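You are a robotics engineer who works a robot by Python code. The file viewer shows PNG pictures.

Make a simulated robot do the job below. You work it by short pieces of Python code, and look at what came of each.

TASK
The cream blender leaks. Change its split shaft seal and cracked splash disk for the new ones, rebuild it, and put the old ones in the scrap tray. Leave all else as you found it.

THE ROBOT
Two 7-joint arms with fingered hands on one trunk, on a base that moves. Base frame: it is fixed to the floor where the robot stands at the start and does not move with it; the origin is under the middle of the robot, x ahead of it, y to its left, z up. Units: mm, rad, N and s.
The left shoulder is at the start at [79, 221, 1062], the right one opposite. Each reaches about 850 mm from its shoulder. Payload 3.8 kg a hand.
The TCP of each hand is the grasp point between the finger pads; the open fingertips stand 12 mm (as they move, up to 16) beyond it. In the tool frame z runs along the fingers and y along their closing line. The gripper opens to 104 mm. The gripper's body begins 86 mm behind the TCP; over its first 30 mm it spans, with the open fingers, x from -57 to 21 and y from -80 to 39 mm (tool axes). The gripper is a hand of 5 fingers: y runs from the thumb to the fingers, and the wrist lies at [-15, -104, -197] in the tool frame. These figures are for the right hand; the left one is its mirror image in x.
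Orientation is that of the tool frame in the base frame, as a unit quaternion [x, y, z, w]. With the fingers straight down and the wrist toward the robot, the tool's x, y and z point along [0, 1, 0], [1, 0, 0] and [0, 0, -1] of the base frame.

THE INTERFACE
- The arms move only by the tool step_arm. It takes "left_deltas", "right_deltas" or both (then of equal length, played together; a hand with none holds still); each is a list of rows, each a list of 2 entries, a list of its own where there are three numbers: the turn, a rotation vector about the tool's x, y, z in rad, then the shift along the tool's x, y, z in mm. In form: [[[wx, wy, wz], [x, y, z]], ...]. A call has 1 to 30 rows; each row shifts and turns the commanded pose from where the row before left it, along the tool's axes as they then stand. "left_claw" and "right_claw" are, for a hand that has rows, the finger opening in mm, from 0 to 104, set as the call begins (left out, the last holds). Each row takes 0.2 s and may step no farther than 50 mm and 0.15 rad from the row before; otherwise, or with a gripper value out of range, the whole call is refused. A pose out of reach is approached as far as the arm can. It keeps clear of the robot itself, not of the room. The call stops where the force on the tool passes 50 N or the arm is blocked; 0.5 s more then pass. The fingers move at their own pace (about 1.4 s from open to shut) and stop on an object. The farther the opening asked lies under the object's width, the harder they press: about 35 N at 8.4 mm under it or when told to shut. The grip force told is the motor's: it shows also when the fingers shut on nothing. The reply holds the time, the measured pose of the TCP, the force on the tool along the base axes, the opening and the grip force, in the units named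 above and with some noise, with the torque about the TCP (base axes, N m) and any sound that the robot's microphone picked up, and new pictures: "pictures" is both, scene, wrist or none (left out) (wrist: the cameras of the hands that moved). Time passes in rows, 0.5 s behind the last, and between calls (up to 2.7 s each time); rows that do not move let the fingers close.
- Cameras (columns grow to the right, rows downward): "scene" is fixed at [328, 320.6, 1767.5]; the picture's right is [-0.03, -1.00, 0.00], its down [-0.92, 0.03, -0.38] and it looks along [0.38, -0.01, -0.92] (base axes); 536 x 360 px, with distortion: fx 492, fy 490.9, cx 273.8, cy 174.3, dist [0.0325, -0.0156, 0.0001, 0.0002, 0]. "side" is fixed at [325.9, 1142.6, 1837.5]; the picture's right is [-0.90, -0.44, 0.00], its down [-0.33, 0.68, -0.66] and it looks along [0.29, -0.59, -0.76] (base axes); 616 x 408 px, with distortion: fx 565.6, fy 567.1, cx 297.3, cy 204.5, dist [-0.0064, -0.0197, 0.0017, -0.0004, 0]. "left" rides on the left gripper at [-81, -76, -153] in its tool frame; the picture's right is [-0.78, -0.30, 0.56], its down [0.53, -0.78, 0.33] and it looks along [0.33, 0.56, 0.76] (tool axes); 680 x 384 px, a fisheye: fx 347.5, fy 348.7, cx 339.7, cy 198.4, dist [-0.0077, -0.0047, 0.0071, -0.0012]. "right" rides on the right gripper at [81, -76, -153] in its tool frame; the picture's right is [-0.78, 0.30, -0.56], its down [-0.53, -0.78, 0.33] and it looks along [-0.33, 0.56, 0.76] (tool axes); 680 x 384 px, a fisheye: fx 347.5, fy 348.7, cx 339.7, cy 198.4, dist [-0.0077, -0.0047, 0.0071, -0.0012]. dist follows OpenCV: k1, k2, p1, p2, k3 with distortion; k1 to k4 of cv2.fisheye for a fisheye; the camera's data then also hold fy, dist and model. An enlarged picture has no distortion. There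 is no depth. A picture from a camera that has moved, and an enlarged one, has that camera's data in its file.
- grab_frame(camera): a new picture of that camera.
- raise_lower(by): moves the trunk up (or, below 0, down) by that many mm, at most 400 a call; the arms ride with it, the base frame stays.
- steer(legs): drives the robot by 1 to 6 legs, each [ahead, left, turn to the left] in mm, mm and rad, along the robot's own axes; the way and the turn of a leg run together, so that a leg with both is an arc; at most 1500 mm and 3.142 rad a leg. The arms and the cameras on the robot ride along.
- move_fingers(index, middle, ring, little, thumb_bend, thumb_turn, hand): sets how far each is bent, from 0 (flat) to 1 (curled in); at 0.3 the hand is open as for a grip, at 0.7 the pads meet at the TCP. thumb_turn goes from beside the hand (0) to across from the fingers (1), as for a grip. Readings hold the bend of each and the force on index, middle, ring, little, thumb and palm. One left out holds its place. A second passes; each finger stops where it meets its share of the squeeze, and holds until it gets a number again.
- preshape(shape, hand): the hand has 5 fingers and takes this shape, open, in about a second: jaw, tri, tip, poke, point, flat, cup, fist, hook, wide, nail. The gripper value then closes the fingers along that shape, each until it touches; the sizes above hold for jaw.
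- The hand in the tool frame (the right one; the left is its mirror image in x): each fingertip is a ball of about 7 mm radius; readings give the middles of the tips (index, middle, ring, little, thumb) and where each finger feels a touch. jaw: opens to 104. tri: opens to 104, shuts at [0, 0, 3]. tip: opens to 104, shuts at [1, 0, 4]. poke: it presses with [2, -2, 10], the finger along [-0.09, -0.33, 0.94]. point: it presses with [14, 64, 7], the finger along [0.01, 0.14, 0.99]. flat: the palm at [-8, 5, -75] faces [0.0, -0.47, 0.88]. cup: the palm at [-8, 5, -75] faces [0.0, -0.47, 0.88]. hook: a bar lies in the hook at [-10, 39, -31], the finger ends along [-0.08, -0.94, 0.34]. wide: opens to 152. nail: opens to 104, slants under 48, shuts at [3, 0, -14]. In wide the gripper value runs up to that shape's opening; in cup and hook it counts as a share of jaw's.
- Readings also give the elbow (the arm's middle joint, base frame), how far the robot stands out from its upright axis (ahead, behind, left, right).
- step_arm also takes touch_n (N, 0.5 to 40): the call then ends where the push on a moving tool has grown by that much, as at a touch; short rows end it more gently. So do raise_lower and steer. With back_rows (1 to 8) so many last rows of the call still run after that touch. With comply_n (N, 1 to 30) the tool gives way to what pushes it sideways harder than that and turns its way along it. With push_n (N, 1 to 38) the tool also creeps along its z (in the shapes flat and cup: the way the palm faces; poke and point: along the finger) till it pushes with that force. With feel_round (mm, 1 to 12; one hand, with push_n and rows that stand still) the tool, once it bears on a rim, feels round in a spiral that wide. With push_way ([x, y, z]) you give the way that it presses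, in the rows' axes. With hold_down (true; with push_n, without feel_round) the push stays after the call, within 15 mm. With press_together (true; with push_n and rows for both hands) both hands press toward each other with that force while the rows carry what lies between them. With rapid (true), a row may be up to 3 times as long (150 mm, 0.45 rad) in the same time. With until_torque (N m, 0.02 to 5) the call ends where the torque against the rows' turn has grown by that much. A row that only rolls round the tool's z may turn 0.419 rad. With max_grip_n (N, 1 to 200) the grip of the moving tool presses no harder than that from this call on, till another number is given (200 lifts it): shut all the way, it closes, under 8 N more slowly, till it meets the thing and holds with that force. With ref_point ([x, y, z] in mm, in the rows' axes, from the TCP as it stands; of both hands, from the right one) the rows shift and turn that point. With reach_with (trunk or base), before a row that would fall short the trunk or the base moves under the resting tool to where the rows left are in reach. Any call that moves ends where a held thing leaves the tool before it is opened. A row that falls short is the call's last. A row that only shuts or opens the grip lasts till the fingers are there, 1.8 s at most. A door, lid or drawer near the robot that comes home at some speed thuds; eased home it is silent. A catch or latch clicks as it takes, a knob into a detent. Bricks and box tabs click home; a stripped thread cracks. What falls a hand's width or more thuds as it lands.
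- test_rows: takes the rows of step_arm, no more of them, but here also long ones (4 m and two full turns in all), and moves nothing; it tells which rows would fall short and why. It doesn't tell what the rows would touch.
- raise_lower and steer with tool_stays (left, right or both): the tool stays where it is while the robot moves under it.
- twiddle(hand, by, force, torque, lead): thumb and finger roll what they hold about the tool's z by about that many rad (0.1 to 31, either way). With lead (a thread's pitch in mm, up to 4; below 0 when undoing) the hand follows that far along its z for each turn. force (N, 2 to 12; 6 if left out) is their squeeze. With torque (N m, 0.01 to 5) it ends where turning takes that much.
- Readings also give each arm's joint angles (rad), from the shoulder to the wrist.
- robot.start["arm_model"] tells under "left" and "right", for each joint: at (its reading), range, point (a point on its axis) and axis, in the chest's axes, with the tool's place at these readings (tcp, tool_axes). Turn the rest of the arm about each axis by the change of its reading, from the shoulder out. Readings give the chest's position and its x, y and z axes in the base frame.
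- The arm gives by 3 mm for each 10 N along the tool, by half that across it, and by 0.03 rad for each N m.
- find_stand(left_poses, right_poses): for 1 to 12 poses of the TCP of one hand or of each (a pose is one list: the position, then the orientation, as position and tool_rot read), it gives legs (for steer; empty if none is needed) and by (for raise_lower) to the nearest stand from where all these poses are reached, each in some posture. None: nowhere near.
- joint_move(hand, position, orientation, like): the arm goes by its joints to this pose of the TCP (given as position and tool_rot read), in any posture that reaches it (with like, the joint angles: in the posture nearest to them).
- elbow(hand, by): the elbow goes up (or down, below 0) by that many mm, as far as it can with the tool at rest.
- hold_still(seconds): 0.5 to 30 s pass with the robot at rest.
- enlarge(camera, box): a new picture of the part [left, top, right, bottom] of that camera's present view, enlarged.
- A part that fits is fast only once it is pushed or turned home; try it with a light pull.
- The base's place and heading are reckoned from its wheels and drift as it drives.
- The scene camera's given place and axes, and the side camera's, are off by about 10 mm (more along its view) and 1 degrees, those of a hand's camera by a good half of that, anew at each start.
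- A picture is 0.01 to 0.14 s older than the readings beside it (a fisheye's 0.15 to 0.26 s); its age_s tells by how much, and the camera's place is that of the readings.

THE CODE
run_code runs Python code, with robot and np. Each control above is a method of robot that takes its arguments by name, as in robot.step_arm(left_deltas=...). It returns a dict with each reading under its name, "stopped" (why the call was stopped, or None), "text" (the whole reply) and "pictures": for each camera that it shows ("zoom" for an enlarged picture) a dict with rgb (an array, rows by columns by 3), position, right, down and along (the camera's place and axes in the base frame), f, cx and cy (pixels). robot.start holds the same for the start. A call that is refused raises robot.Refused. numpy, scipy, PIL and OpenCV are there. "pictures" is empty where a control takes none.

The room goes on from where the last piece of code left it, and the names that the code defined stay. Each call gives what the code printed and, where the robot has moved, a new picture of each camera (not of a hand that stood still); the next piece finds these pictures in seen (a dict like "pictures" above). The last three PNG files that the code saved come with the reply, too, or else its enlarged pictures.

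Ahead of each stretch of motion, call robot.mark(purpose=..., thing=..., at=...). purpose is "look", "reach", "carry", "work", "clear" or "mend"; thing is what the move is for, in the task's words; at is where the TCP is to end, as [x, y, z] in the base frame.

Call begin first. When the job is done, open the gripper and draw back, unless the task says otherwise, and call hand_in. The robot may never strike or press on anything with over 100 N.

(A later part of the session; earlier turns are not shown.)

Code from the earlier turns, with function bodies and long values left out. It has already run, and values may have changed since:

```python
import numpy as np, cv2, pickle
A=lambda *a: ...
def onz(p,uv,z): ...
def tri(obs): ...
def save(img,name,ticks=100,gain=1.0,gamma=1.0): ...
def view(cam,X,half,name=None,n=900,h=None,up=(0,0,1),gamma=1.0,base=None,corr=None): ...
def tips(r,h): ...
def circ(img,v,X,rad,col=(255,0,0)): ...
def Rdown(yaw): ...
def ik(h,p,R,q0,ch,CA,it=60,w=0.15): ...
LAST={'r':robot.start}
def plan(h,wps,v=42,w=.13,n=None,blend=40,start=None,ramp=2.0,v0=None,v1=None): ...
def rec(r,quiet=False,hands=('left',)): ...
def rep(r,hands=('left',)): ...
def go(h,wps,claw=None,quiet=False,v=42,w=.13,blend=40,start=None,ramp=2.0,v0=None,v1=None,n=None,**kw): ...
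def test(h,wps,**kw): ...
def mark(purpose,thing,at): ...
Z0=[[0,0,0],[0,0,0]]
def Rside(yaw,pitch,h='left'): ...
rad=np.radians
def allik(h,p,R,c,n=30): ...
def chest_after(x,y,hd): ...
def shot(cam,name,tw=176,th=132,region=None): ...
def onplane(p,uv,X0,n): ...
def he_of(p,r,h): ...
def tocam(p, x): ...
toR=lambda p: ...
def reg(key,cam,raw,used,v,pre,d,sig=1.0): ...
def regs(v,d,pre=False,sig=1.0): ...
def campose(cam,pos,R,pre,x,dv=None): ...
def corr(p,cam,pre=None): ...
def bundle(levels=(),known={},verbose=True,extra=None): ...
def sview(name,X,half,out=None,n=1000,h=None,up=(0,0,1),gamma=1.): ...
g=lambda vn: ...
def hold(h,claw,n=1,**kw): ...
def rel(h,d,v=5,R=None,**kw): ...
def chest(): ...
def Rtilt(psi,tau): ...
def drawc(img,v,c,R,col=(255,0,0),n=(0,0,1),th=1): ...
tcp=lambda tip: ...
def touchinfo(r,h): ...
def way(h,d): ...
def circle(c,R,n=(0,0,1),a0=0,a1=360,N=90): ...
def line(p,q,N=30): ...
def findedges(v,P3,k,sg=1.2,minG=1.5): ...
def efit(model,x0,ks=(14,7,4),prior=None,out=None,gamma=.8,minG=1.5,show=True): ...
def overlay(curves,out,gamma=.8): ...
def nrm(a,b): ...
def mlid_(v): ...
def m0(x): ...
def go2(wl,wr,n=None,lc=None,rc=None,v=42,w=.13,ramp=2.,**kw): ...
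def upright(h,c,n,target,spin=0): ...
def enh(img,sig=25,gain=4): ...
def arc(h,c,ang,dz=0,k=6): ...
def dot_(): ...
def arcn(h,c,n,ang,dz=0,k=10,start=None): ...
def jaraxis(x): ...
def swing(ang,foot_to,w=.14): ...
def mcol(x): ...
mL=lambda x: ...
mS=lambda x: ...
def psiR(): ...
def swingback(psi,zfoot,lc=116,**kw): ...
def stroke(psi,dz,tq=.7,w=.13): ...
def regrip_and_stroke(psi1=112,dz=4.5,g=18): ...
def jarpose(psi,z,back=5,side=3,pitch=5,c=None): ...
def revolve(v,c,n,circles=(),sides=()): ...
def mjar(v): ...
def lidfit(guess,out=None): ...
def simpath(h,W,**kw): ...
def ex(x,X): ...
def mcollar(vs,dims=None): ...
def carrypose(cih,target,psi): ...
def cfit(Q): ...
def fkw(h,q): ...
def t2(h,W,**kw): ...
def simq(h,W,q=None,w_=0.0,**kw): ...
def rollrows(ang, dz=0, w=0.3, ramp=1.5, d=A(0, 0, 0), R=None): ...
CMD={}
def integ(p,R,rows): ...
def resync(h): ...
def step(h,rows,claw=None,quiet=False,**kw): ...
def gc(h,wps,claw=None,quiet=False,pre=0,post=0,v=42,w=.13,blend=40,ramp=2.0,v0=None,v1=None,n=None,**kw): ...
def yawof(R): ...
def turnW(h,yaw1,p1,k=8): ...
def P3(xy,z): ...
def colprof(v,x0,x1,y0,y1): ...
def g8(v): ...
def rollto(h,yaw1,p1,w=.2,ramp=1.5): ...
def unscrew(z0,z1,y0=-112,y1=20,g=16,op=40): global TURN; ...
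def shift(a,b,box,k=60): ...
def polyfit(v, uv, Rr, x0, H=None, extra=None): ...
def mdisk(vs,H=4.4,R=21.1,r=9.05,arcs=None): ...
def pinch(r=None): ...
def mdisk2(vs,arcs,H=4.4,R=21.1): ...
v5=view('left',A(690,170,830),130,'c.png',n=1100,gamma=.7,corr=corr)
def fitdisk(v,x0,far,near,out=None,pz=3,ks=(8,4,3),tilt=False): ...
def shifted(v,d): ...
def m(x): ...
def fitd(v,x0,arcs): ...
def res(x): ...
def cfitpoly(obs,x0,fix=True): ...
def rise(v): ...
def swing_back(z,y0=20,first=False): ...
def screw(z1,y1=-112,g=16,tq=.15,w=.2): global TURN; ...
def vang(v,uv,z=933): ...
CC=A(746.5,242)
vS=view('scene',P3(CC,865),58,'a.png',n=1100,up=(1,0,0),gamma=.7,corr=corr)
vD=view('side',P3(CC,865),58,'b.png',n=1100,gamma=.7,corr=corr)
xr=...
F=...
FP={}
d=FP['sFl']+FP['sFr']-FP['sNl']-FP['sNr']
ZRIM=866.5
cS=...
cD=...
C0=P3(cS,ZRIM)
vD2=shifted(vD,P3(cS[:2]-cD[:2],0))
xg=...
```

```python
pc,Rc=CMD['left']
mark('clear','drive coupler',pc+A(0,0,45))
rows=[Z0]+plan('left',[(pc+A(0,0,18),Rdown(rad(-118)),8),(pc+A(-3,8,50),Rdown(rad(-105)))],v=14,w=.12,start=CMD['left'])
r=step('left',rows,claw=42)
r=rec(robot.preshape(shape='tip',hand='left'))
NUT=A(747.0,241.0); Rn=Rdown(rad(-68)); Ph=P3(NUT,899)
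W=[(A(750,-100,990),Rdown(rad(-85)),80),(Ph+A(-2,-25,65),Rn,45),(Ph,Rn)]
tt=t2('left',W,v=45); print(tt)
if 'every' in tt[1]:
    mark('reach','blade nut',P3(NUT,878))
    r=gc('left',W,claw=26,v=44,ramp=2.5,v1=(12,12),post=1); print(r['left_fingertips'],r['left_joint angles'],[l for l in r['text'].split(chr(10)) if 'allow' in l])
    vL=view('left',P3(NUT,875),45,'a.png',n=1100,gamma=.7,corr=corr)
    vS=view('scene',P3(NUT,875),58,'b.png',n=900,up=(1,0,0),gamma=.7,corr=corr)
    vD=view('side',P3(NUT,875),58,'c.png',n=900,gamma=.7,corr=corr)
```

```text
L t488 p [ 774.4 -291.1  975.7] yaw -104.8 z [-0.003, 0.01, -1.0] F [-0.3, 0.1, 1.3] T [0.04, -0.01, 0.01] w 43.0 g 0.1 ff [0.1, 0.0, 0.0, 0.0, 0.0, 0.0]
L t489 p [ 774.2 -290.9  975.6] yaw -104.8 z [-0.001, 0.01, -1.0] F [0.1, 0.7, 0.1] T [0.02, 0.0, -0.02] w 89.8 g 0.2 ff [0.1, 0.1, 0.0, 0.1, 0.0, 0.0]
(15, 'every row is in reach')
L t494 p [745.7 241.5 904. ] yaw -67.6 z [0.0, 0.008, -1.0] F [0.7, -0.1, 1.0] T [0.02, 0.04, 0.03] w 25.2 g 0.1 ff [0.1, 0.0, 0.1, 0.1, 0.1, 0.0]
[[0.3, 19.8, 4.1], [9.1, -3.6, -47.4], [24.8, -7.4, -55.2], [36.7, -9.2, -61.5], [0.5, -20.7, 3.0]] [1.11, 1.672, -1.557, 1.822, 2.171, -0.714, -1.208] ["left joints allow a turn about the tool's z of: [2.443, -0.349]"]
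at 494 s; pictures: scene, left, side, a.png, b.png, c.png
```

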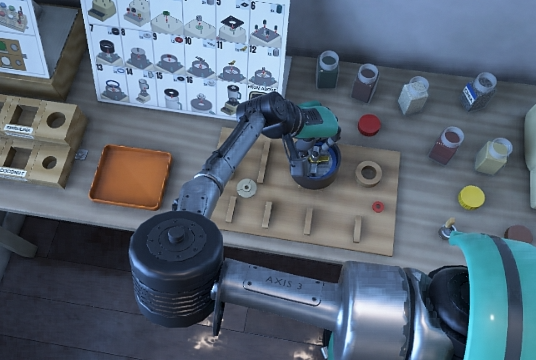

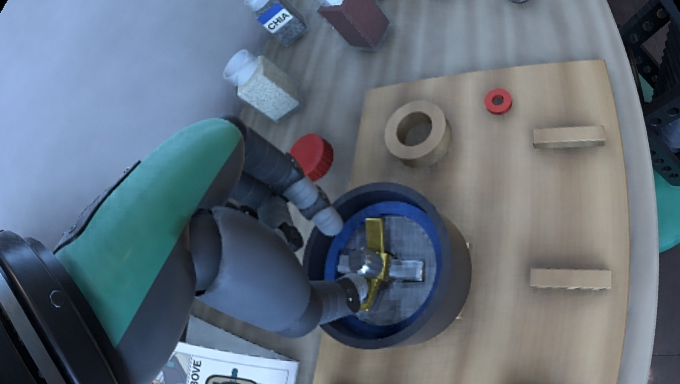

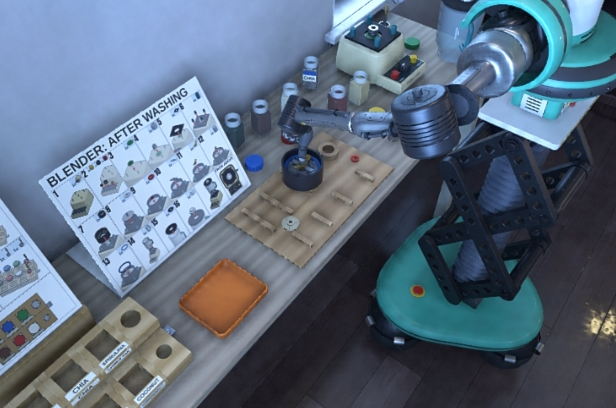

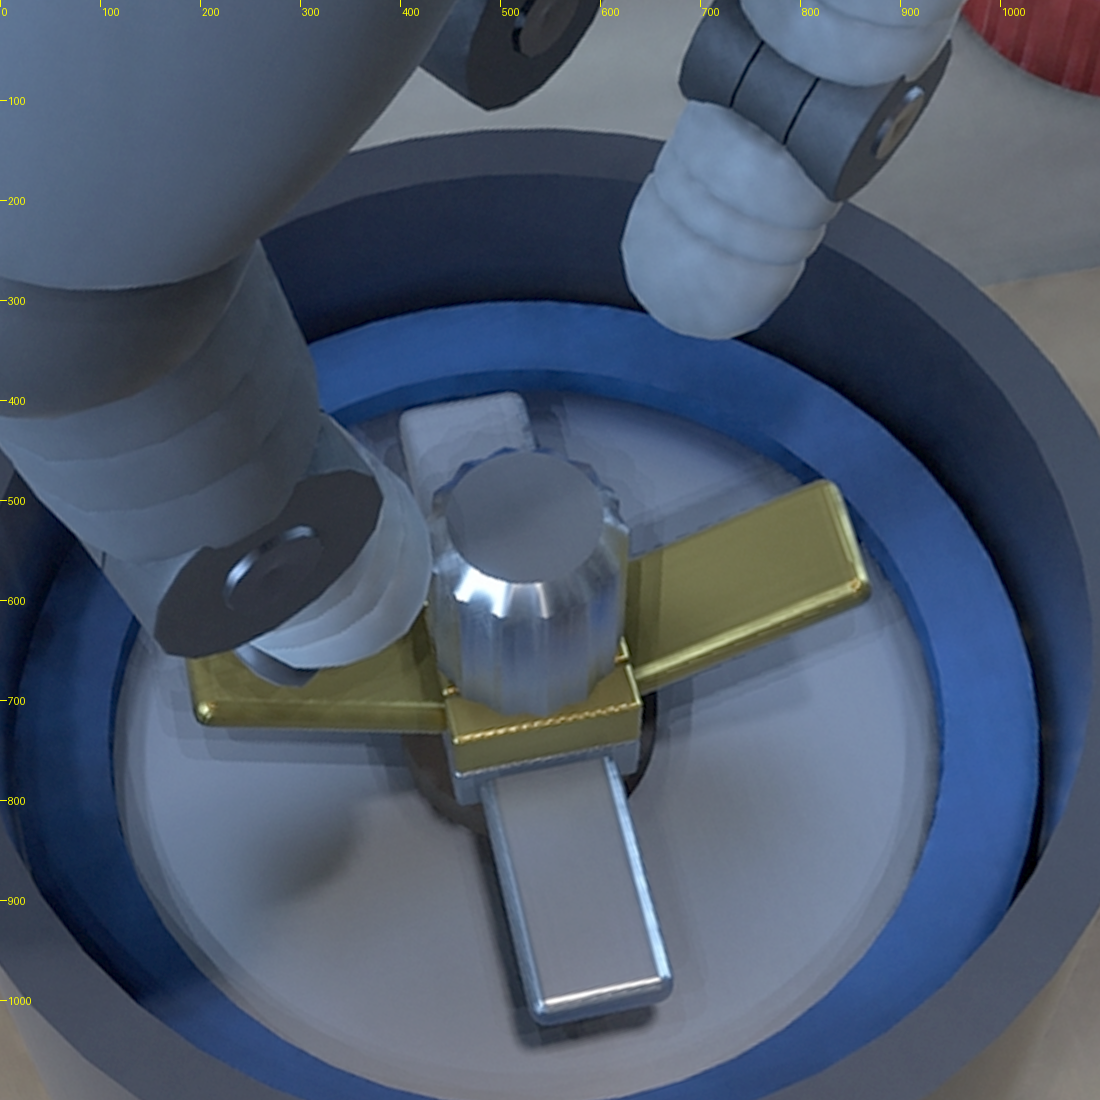

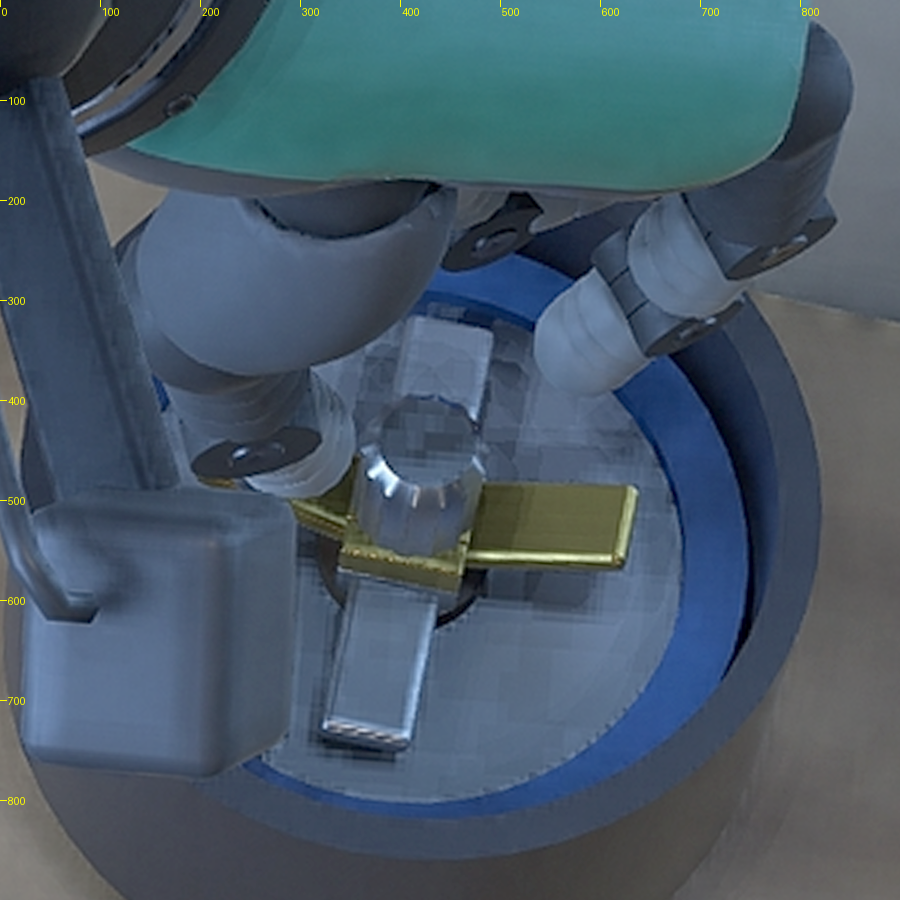

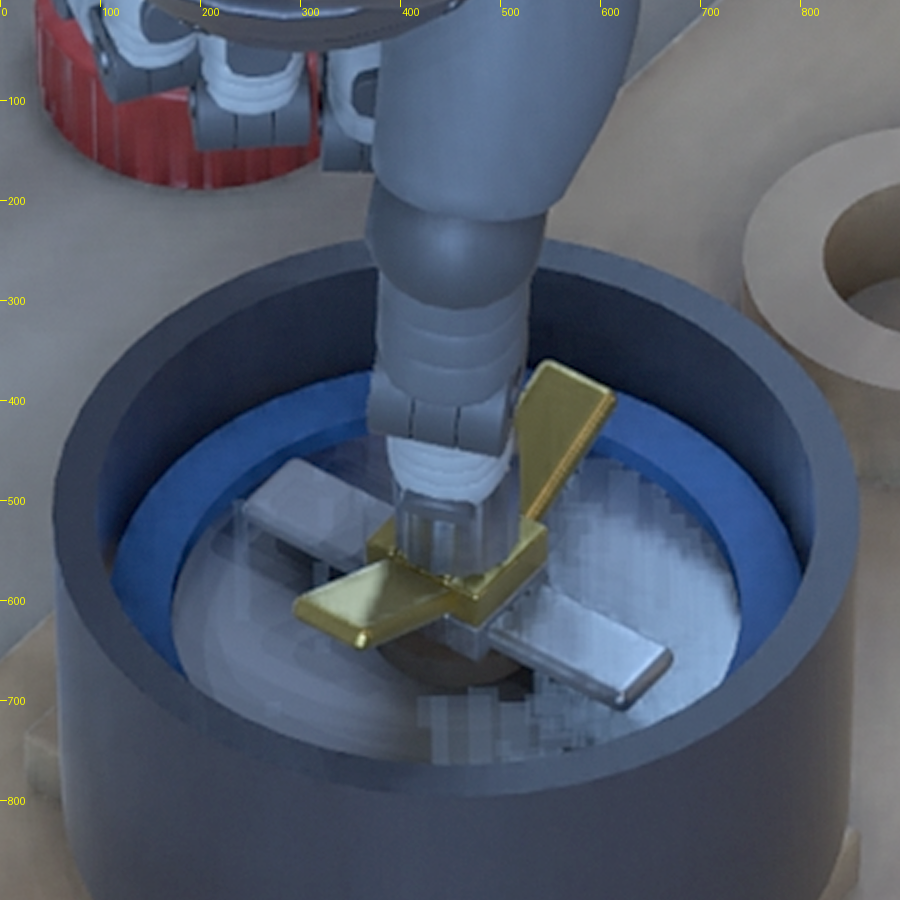

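```python
for a in (20,40,60,90,120,150,-35,-60,-100):
    print(a,robot.test_rows(left_deltas=[[[0,0,0],[0,0,24]]]+rollrows(rad(a),w=.14))['text'].split(chr(10))[0][:230])
for ya in (-130,-101,-70,-40,-10,20,50,80):
    s=allik('left',P3(NUT,878),Rdown(rad(ya)),chest(),n=24); print(ya,[(t[0].round(2).tolist(),round(t[1],2)) for t in s])
ZR0=868
c=efit(lambda x:[(vL,circle(x[:3],52.2,a0=-75,a1=10,N=50)),(vL,circle(x[:3],46.5,a0=-75,a1=10,N=50)),(vL,circle(x[:3]+A(x[3],x[4],-17),37.1,a0=-260,a1=-80,N=80))],[746,242,868,-.3,.7],ks=(25,12,5),prior=[100,100,100,.1,.1],out='a.png')
print(onz(vL,(526,516),c[2]+14.4))
```

```text
20 every row is in reach
40 every row is in reach
60 every row is in reach
90 every row is in reach
120 every row is in reach
150 every row is in reach
-35 every row is in reach
-60 every row is in reach
-100 every row is in reach
-130 [([0.84, 1.27, -1.13, 1.39, -1.13, 1.51, 1.09], np.float64(0.5)), ([0.67, 1.23, -0.9, 1.39, 1.93, -1.56, -2.03], np.float64(0.45)), ([1.63, -0.06, 2.14, 1.39, 1.34, 1.66, -0.15], np.float64(0.34)), ([1.56, -0.1, 2.05, 1.39, -1.71, -1.72, 2.98], np.float64(0.02)), ([-1.15, 2.06, 0.43, 1.39, 2.61, -1.21, -2.32], np.float64(0.0))]
-101 [([1.24, 1.45, -1.68, 1.54, -0.87, 1.1, 1.37], np.float64(0.88)), ([0.13, 1.3, -0.36, 1.54, -1.17, 1.28, 1.5], np.float64(0.72)), ([0.55, 1.42, -0.91, 1.54, 2.15, -1.17, -1.71], np.float64(0.72)), ([0.04, 1.19, -0.17, 1.54, 1.85, -1.38, -1.61], np.float64(0.63)), ([1.67, -0.03, 2.16, 1.54, 1.58, 1.62, 0.13], np.float64(0.37)), ([-0.88, 2.04, 0.06, 1.54, -0.22, 0.9, 0.99], np.float64(0.27))]
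-70 [([-0.4, 1.07, 0.28, 1.75, -1.48, 1.12, 2.03], np.float64(0.76)), ([-0.31, 0.92, 0.32, 1.76, 1.53, -1.26, -1.11], np.float64(0.75)), ([0.81, 1.61, -1.33, 1.76, 2.25, -0.69, -1.33], np.float64(0.61)), ([1.71, -0.05, 2.2, 1.75, 1.87, 1.53, 0.39], np.float64(0.35)), ([-0.75, 2.3, -0.35, 1.75, -2.46, -0.61, -2.45], np.float64(0.27))]
-40 [([-0.27, 0.46, 0.53, 1.97, -2.16, 1.36, 2.44], np.float64(0.55)), ([-0.32, 1.96, -0.5, 1.97, 0.27, 0.08, 1.28], np.float64(0.55)), ([-0.34, 0.57, 0.49, 1.97, 1.06, -1.26, -0.64], np.float64(0.54)), ([0.41, 1.74, -1.05, 1.97, 1.77, -0.26, -0.41], np.float64(0.54)), ([1.78, -0.11, 2.27, 1.97, 2.17, 1.37, 0.63], np.float64(0.29))]
-10 [([-0.46, 0.57, 0.43, 2.14, 0.66, -1.12, 0.07], np.float64(0.38)), ([-0.83, 1.11, 0.45, 2.14, -2.42, 0.77, -2.56], np.float64(0.32)), ([1.87, -0.19, 2.39, 2.14, 2.48, 1.11, 0.86], np.float64(0.17)), ([-0.15, 0.04, 0.6, 2.14, -2.71, 1.41, 2.72], np.float64(0.15))]
20 [([-0.3, 0.27, 0.35, 2.21, 0.1, -1.35, 0.46], np.float64(0.31)), ([-0.51, 0.91, 0.21, 2.21, 0.31, -1.22, 1.06], np.float64(0.31)), ([0.21, 1.63, -0.82, 2.21, -2.72, 0.98, -1.41], np.float64(0.14)), ([0.9, 1.62, -1.49, 2.21, -2.72, 1.0, -1.44], np.float64(0.14)), ([-0.7, 1.29, 0.22, 2.21, -2.75, 1.1, -1.72], np.float64(0.12))]
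50 [([-0.13, 0.08, 0.26, 2.15, -0.37, -1.57, 0.81], np.float64(0.36)), ([-0.13, 1.18, -0.27, 2.15, 0.36, -1.57, 1.8], np.float64(0.36)), ([-0.84, 2.19, 0.09, 2.15, -2.35, 1.09, -0.61], np.float64(0.31)), ([0.85, 1.44, -1.37, 2.15, -2.59, 1.44, -1.07], np.float64(0.27)), ([-0.08, -0.09, 0.34, 2.15, 2.67, 1.51, -2.48], np.float64(0.19))]
80 [([1.32, 1.27, -1.8, 2.0, -2.28, 1.67, -0.63], np.float64(0.34)), ([0.08, -0.13, 0.3, 2.0, -0.78, -1.74, 1.09], np.float64(0.27)), ([0.1, -0.19, 0.34, 2.0, 2.31, 1.7, -2.09], np.float64(0.21)), ([0.54, 1.21, -0.92, 2.0, 0.66, -1.82, 2.35], np.float64(0.18))]
fit [746.41 242.92 869.02  -0.37   0.72] n 155 med 0.32 inl 0.96
[745.69 243.56 883.42]
at 494 s; pictures: scene, side, a.png
```

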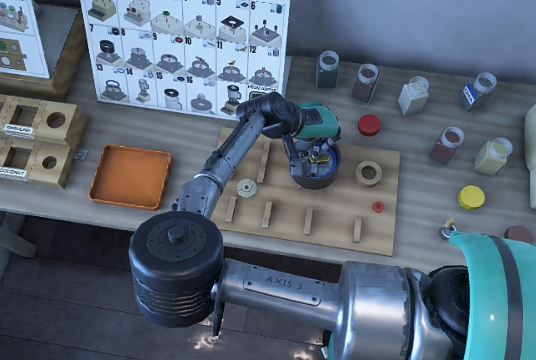

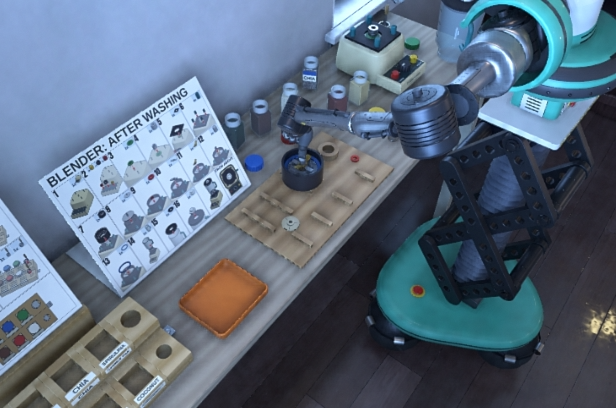

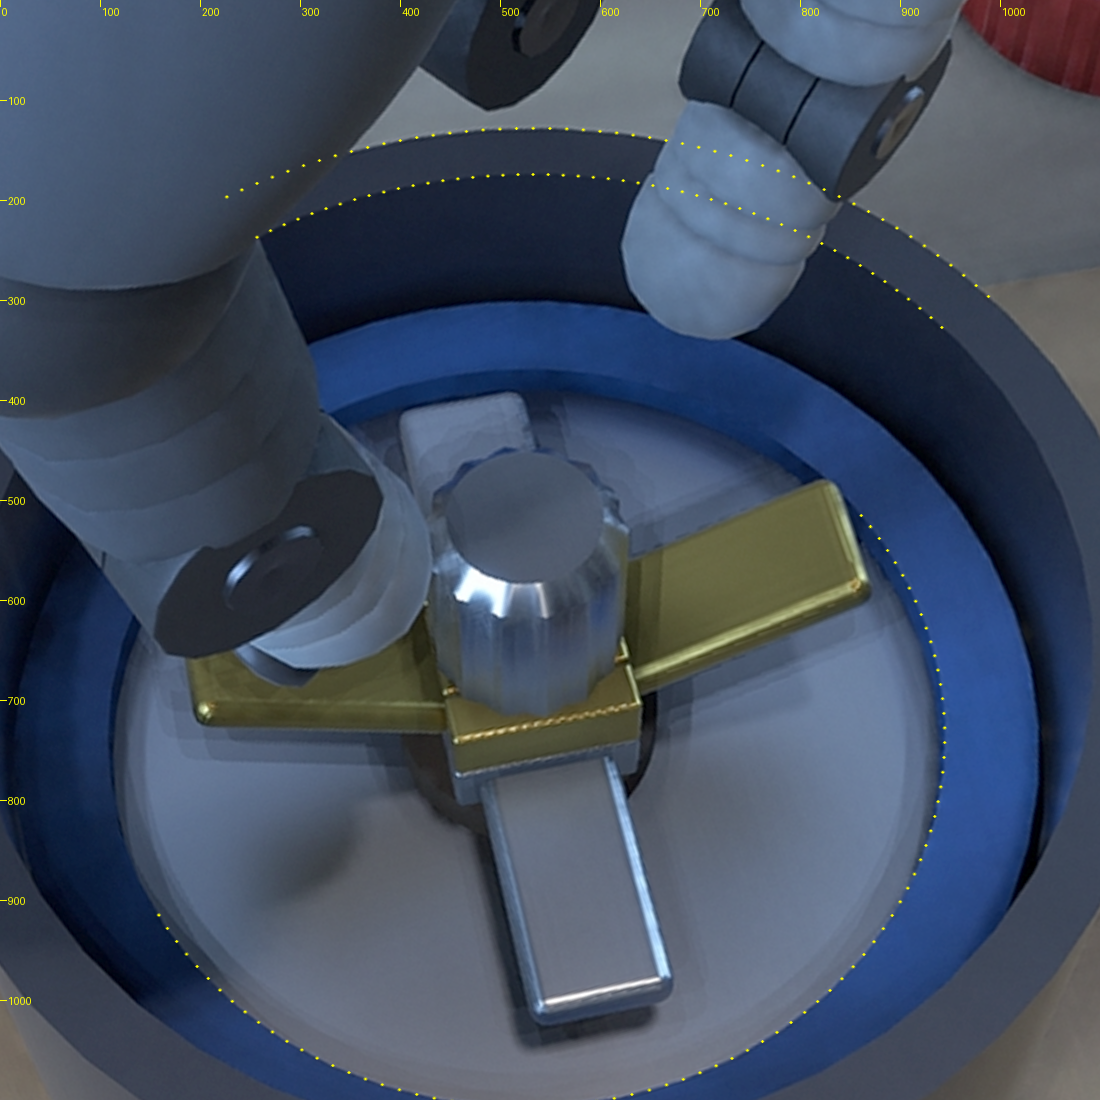

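```python
ch,CA=chest(); print(LAST['r']['left_elbow'])
for q0 in (A(LAST['r']['left_joint angles']),A(.0,1.25,-.15,1.76,1.8,-1.05,-1.2),A(-0.31,0.92,0.32,1.76,1.53,-1.26,-1.11)):
    q=q0; out=[]
    for ya in np.arange(-70,51,5):
        s=ik('left',P3(NUT,878),Rdown(rad(ya)),q,ch,CA,it=30,w=0.); q=s[0]; out.append(np.r_[ya,q,s[3][3]])
    out=np.array(out); print(out[::4].round(2)); print('max rate',np.abs(np.diff(out[:,1:8],axis=0)).max(0)/rad(5))
dot_()
```

```text
[445.5, 430.6, 1255.3]
[[ -70.      1.09    1.61   -1.6     1.76    2.23   -0.69   -1.32  457.88  428.2  1247.85]
 [ -50.      1.04    1.69   -1.59    1.9     1.98   -0.43   -0.82  438.87  433.39 1259.81]
 [ -30.      0.96    1.73   -1.56    2.03    1.19   -0.32    0.23  430.5   434.98 1268.18]
 [ -10.      1.08    1.72   -1.69    2.14    0.57   -0.53    1.09  429.14  435.42 1262.1 ]
 [  10.      1.13    1.66   -1.73    2.2     0.42   -0.84    1.53  443.57  432.24 1252.2 ]
 [  30.      1.14    1.56   -1.72    2.2     0.45   -1.15    1.83  469.35  424.02 1238.67]
 [  50.      1.16    1.44   -1.7     2.15    0.57   -1.42    2.11  499.03  410.45 1224.34]]
max rate [0.43 0.35 0.44 0.42 2.85 0.92 3.56]
[[ -70.     -0.64    1.36    0.28    1.76    1.97   -0.85   -1.19  432.34  428.92 1199.2 ]
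 [ -50.     -0.85    1.26    0.49    1.9     1.65   -0.69   -0.7   399.35  431.61 1188.9 ]
 [ -30.     -0.93    1.2     0.54    2.03    1.18   -0.62   -0.03  379.87  431.58 1184.25]
 [ -10.     -0.8     1.09    0.44    2.14    0.72   -0.79    0.55  364.11  422.46 1155.27]
 [  10.     -0.63    1.      0.29    2.2     0.43   -1.06    0.95  363.05  407.14 1120.93]
 [  30.     -0.43    0.92    0.12    2.2     0.25   -1.36    1.25  377.28  387.16 1087.96]
 [  50.     -0.23    0.81   -0.02    2.15    0.12   -1.66    1.47  398.47  358.05 1054.38]]
max rate [0.76 0.4  0.85 0.42 1.52 0.88 2.02]
[[ -70.     -0.31    0.92    0.32    1.76    1.53   -1.26   -1.11  399.09  386.38 1088.79]
 [ -50.     -0.44    0.84    0.42    1.9     1.33   -1.11   -0.74  366.08  381.32 1080.06]
 [ -30.     -0.5     0.74    0.45    2.03    1.03   -1.03   -0.31  340.96  368.9  1067.33]
 [ -10.     -0.48    0.62    0.42    2.14    0.67   -1.09    0.11  326.57  343.85 1044.14]
 [  10.     -0.41    0.49    0.35    2.2     0.32   -1.24    0.46  325.54  309.24 1016.99]
 [  30.     -0.3     0.37    0.26    2.2     0.01   -1.43    0.74  337.95  272.51  994.  ]
 [  50.     -0.18    0.27    0.19    2.15   -0.24   -1.63    0.98  360.9   236.75  977.85]]
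max rate [0.45 0.39 0.37 0.42 1.06 0.57 1.27]
at 494 s; pictures: z.png
```

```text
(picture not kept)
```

```python
r=rec(robot.elbow(hand='left',by=-150)); print(r['left_joint angles'],r['left_elbow'],[l for l in r['text'].split(chr(10)) if 'allow' in l]); resync('left')
def lcol(out=None,x0=None,zc=869,half=50):
    # collar (rim) and gasket in the left camera
    v=view('left',A(746,243.3,zc),half,n=1100,gamma=.7,corr=corr); az=np.degrees(np.arctan2(243-v['position'][1],746-v['position'][0]))
    c=efit(lambda x:[(v,circle(x[:3],52.2,a0=az-12,a1=az+20,N=30)),(v,circle(x[:3],46.5,a0=az-12,a1=az+20,N=30)),(v,circle(x[:3],46.5,a0=az-130,a1=az-50,N=30)),(v,circle(x[:3]+A(-.35,.72,-17),37.1,a0=az-240,a1=az-60,N=80))],[746.4,242.9,869] if x0 is None else x0,ks=(25,12,5),out=out)
    return v,c
vL,c=lcol('a.png'); print('nut',c+A(-.6,.7,14.4),'pinch',pinch())
```

```text
L t496 p [746.1 241.3 904.3] yaw -67.6 z [0.002, 0.009, -1.0] F [0.4, -0.1, -0.3] T [-0.02, 0.01, -0.04] w 25.2 g 0.1 ff [0.0, 0.1, 0.0, 0.1, 0.0, 0.0]
   stopped: None ['left hand out of reach, approached as far as the arm can: row 1']
[2.217, 1.763, -2.543, 1.82, 1.96, -0.846, -1.107] [424.2, 433.0, 1215.7] []
fit [744.15 244.05 875.83] n 124 med 1.64 inl 0.44
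nut [743.55 244.75 890.23] pinch [746.31 241.9  900.76]
at 496 s; pictures: scene, side, a.png
```

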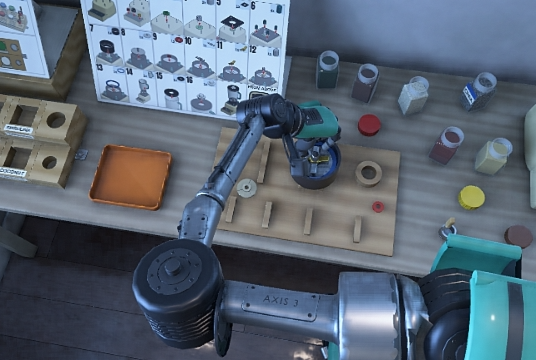

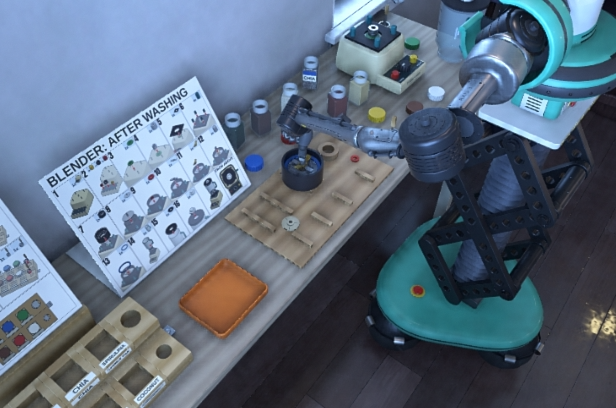

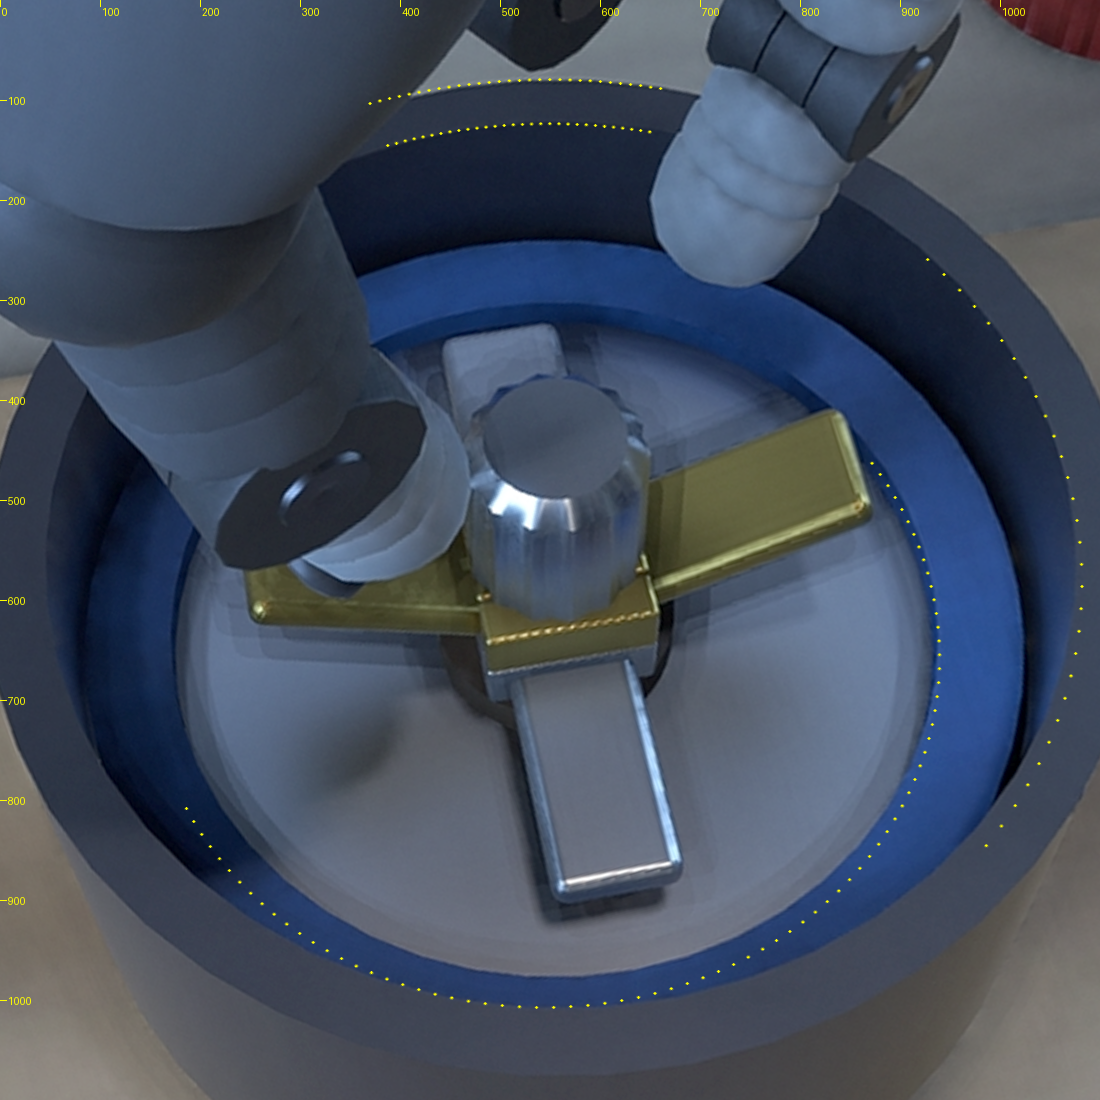

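```python
for a in (120,150,-35,-60):
    print(a,robot.test_rows(left_deltas=[[[0,0,0],[0,0,24]]]+rollrows(rad(a),w=.14))['text'].split(chr(10))[0][:230])
q=A(LAST['r']['left_joint angles']); out=[]
for ya in np.arange(-70,51,5):
    s=ik('left',P3(NUT,878),Rdown(rad(ya)),q,ch,CA,it=30,w=0.); q=s[0]; out.append(np.r_[ya,q,s[3][3],s[1]])
out=np.array(out); print(out[::3].round(2)); print('max rate',np.abs(np.diff(out[:,1:8],axis=0)).max(0)/rad(5))
print(onz(vL,(556,438),883.4)); dot_()
```

```text
120 every row is in reach
150 every row is in reach
-35 every row is in reach
-60 every row is in reach
[[ -70.      2.11    1.65   -2.57    1.76    2.13   -0.75   -1.27  448.56  429.85 1231.6     0.  ]
 [ -55.      2.05    1.76   -2.49    1.86    1.87   -0.62   -0.88  421.21  434.57 1220.55    0.  ]
 [ -40.      1.96    1.81   -2.42    1.97    1.52   -0.52   -0.36  404.75  436.68 1219.25    0.  ]
 [ -25.      1.97    1.85   -2.44    2.06    1.05   -0.53    0.26  394.5   436.99 1214.71    0.  ]
 [ -10.      2.09    1.88   -2.56    2.14    0.69   -0.67    0.75  389.06  435.11 1201.6     0.  ]
 [   5.      2.04    1.79   -2.57    2.19    0.47   -0.83    1.23  410.55  435.34 1214.63    0.  ]
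 [  20.      2.      1.66   -2.57    2.21    0.42   -1.03    1.62  444.95  430.72 1230.83    0.  ]
 [  35.      1.98    1.5    -2.57    2.19    0.49   -1.2     1.95  484.8   418.59 1246.84    0.  ]
 [  50.      1.94    1.35   -2.53    2.15    0.64   -1.34    2.22  521.46  400.61 1259.5     0.  ]]
max rate [0.49 0.6  0.49 0.42 1.83 0.74 2.42]
[748.27 241.8  883.4 ]
at 496 s; pictures: scene, side, z.png
```

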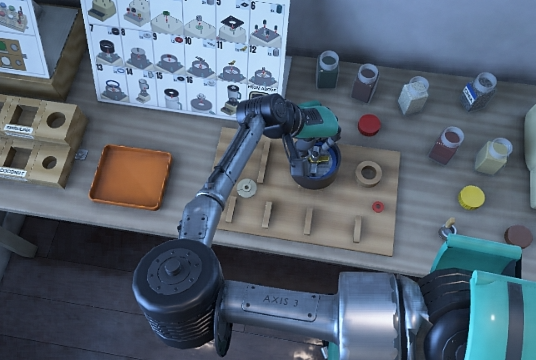

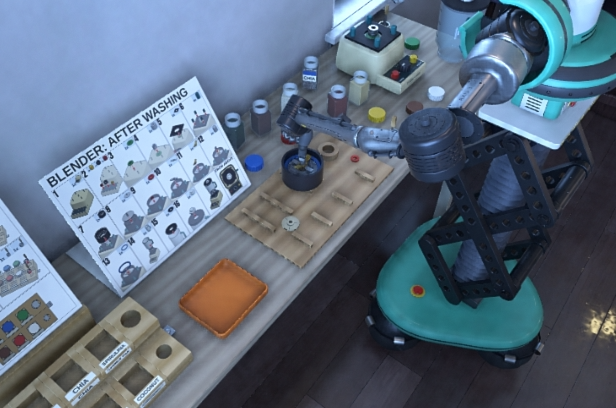

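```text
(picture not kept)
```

```python
vL,c=lcol('a.png',x0=[749,241.1,869]); print('nut',c+A(-.6,.7,14.4),onz(vL,(556,438),c[2]+14.4),'pinch',pinch())
```

```text
fit [748.17 241.41 870.58] n 168 med 0.28 inl 0.99
nut [747.57 242.11 884.98] [747.31 242.19 884.98] pinch [746.31 241.9  900.76]
at 496 s; pictures: a.png
```

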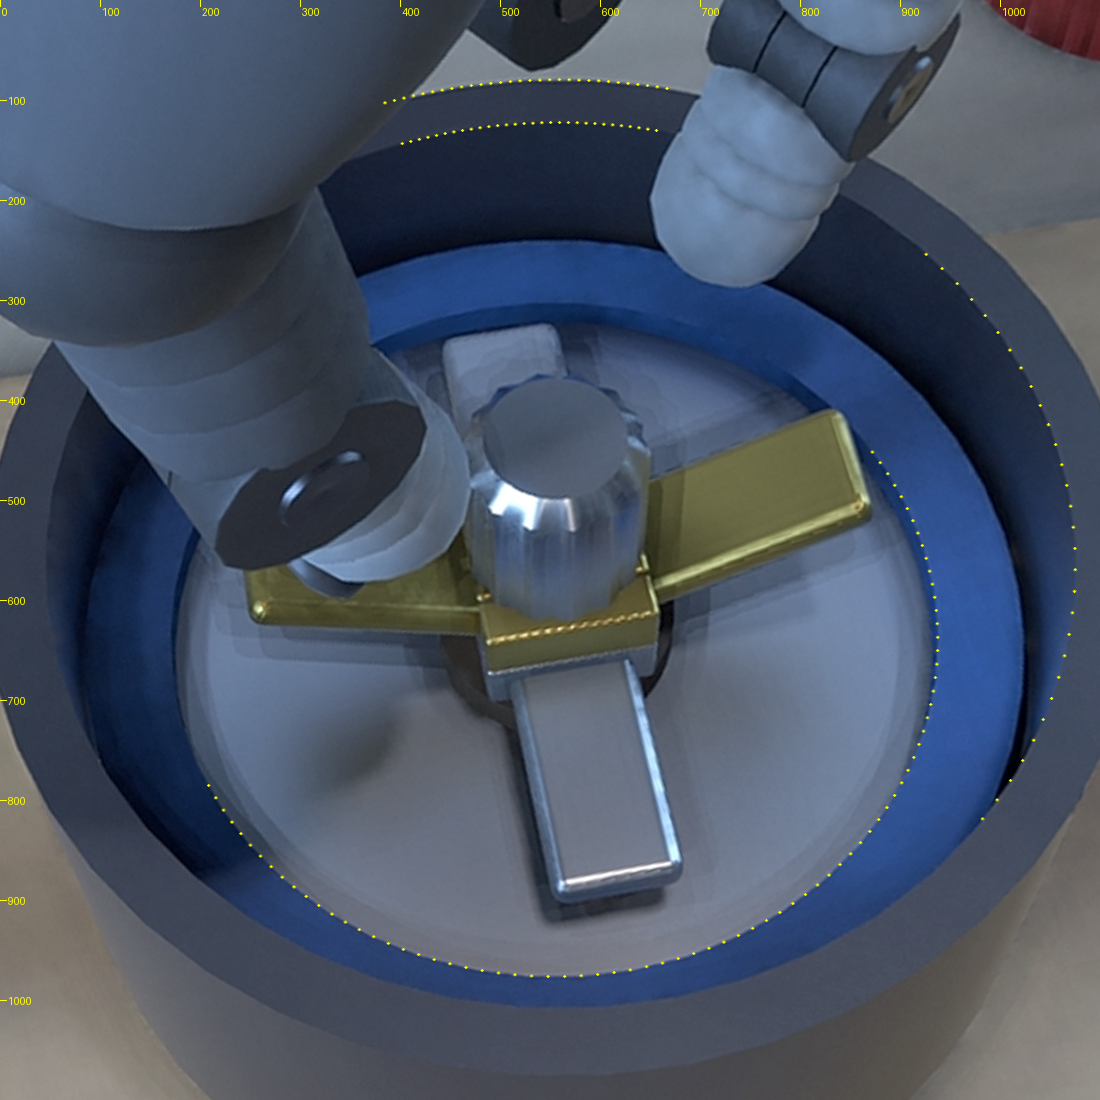

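```python
pc,Rc=CMD['left']; CMD['left']=(pc,Rdown(rad(yawof(Rc)))); pc,Rc=CMD['left']
Pg=P3(pc+A(1.4,.85,0),882.5)
r=gc('left',[(Pg+A(0,0,14),None,3),(Pg,None)],v=4,post=1,touch_n=3); print(pinch())
vL=view('left',A(747,242,875),32,n=900,gamma=.7,corr=corr); im=g8(vL).copy(); drawc(im,vL,A(747.4,242.15,885),6.2)
for t in tips(r,'left')[[0,4]]: circ(im,vL,t,7)
save(im,'a.png')
vS=view('scene',A(747,242,875),40,'b.png',n=800,up=(1,0,0),gamma=.7,corr=corr)
```

```text
L t498 p [746.7 242.2 880.6] yaw -67.6 z [0.0, 0.008, -1.0] F [0.5, 0.1, 0.8] T [0.01, 0.02, 0.02] w 25.2 g 0.0 ff [0.1, 0.1, 0.1, 0.0, 0.0, 0.1]
[746.9  242.8  877.05]
at 498 s; pictures: scene, left, side, a.png, b.png
```

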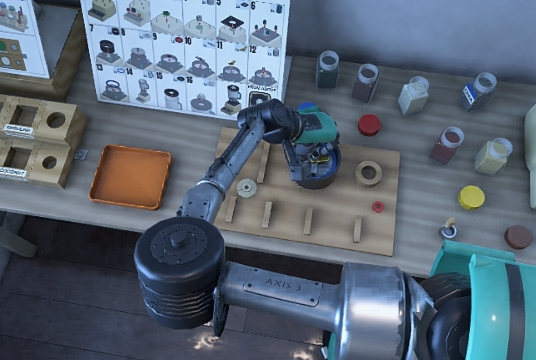

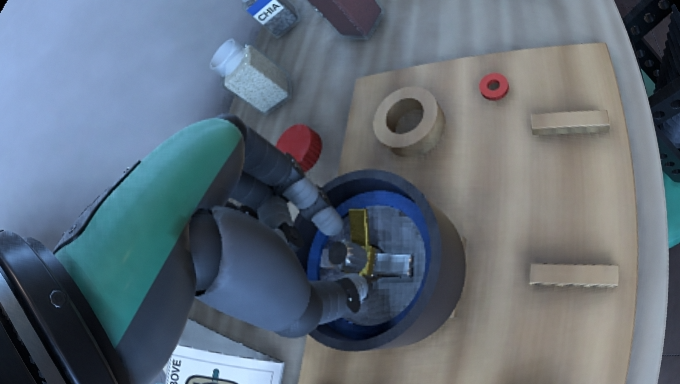

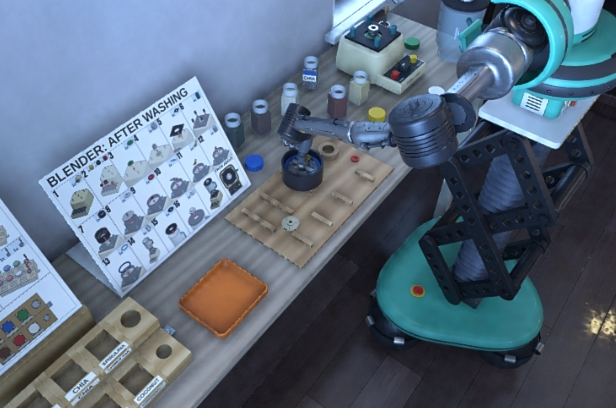

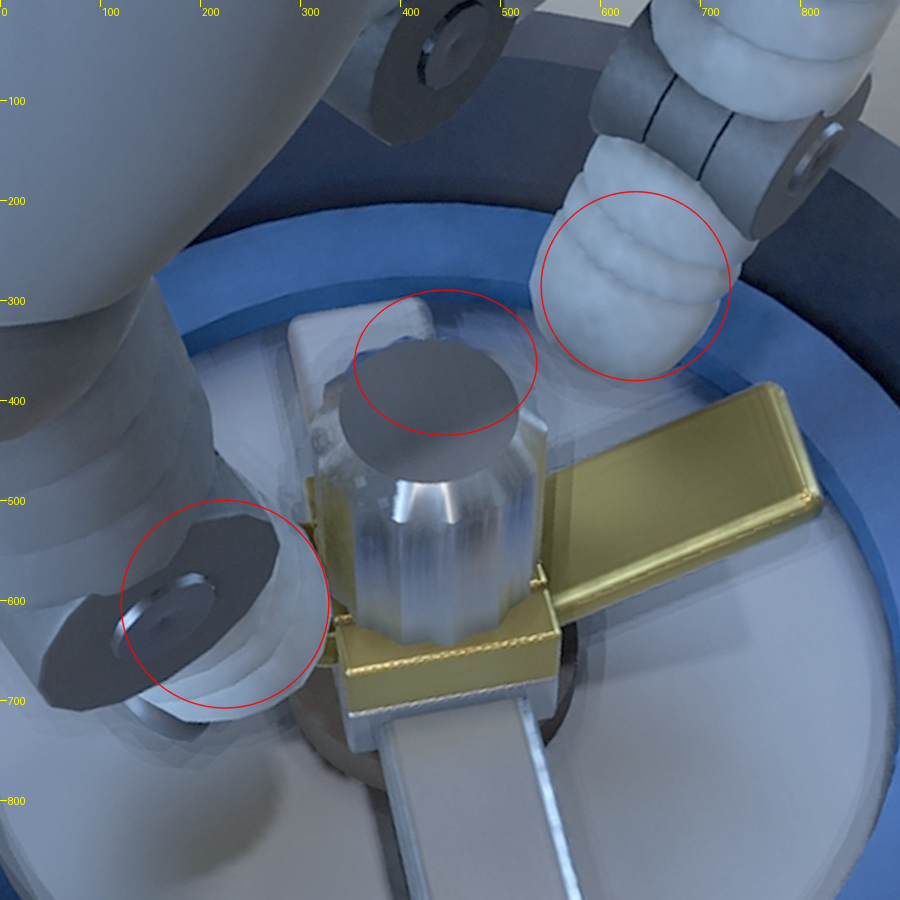

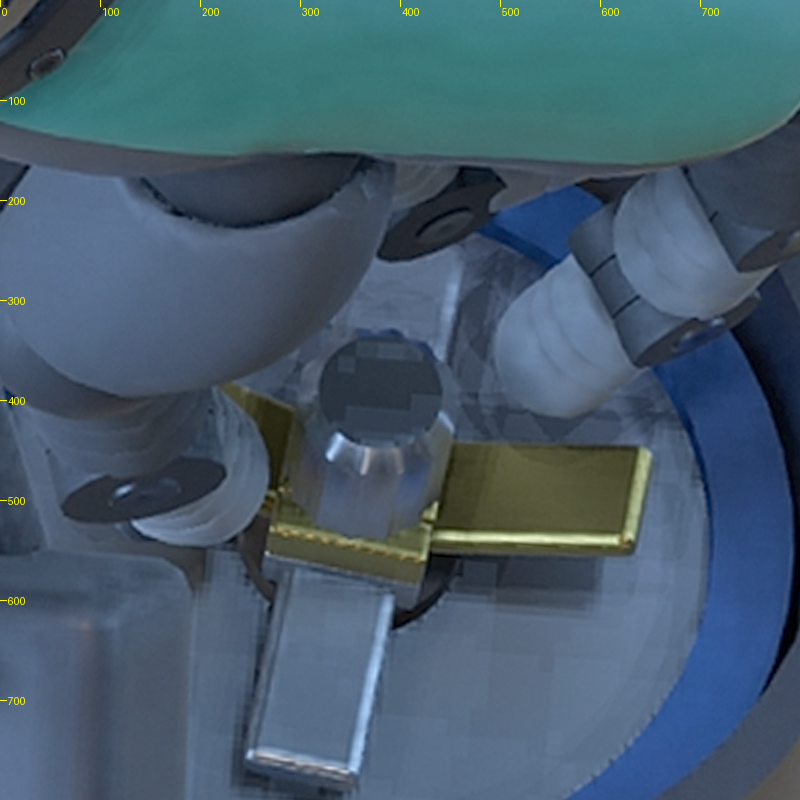

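```python
print(r['left_joint angles'])
x0=onz(vL,(429,410),882)-A(-.6,.7,14.4); print(x0)
vL,c=lcol('a.png',x0=x0,half=54); print('nut',c+A(-.6,.7,14.4),'pinch',pinch())
vD=view('side',A(747,242,875),40,'b.png',n=800,gamma=.7,corr=corr)
```

```text
[2.009, 1.66, -2.466, 1.773, 2.1, -0.721, -1.208]
[746.62 243.23 867.6 ]
fit [746.9  243.17 867.54] n 133 med 0.31 inl 0.92
nut [746.3  243.87 881.94] pinch [746.9  242.8  877.05]
at 498 s; pictures: a.png, b.png
```

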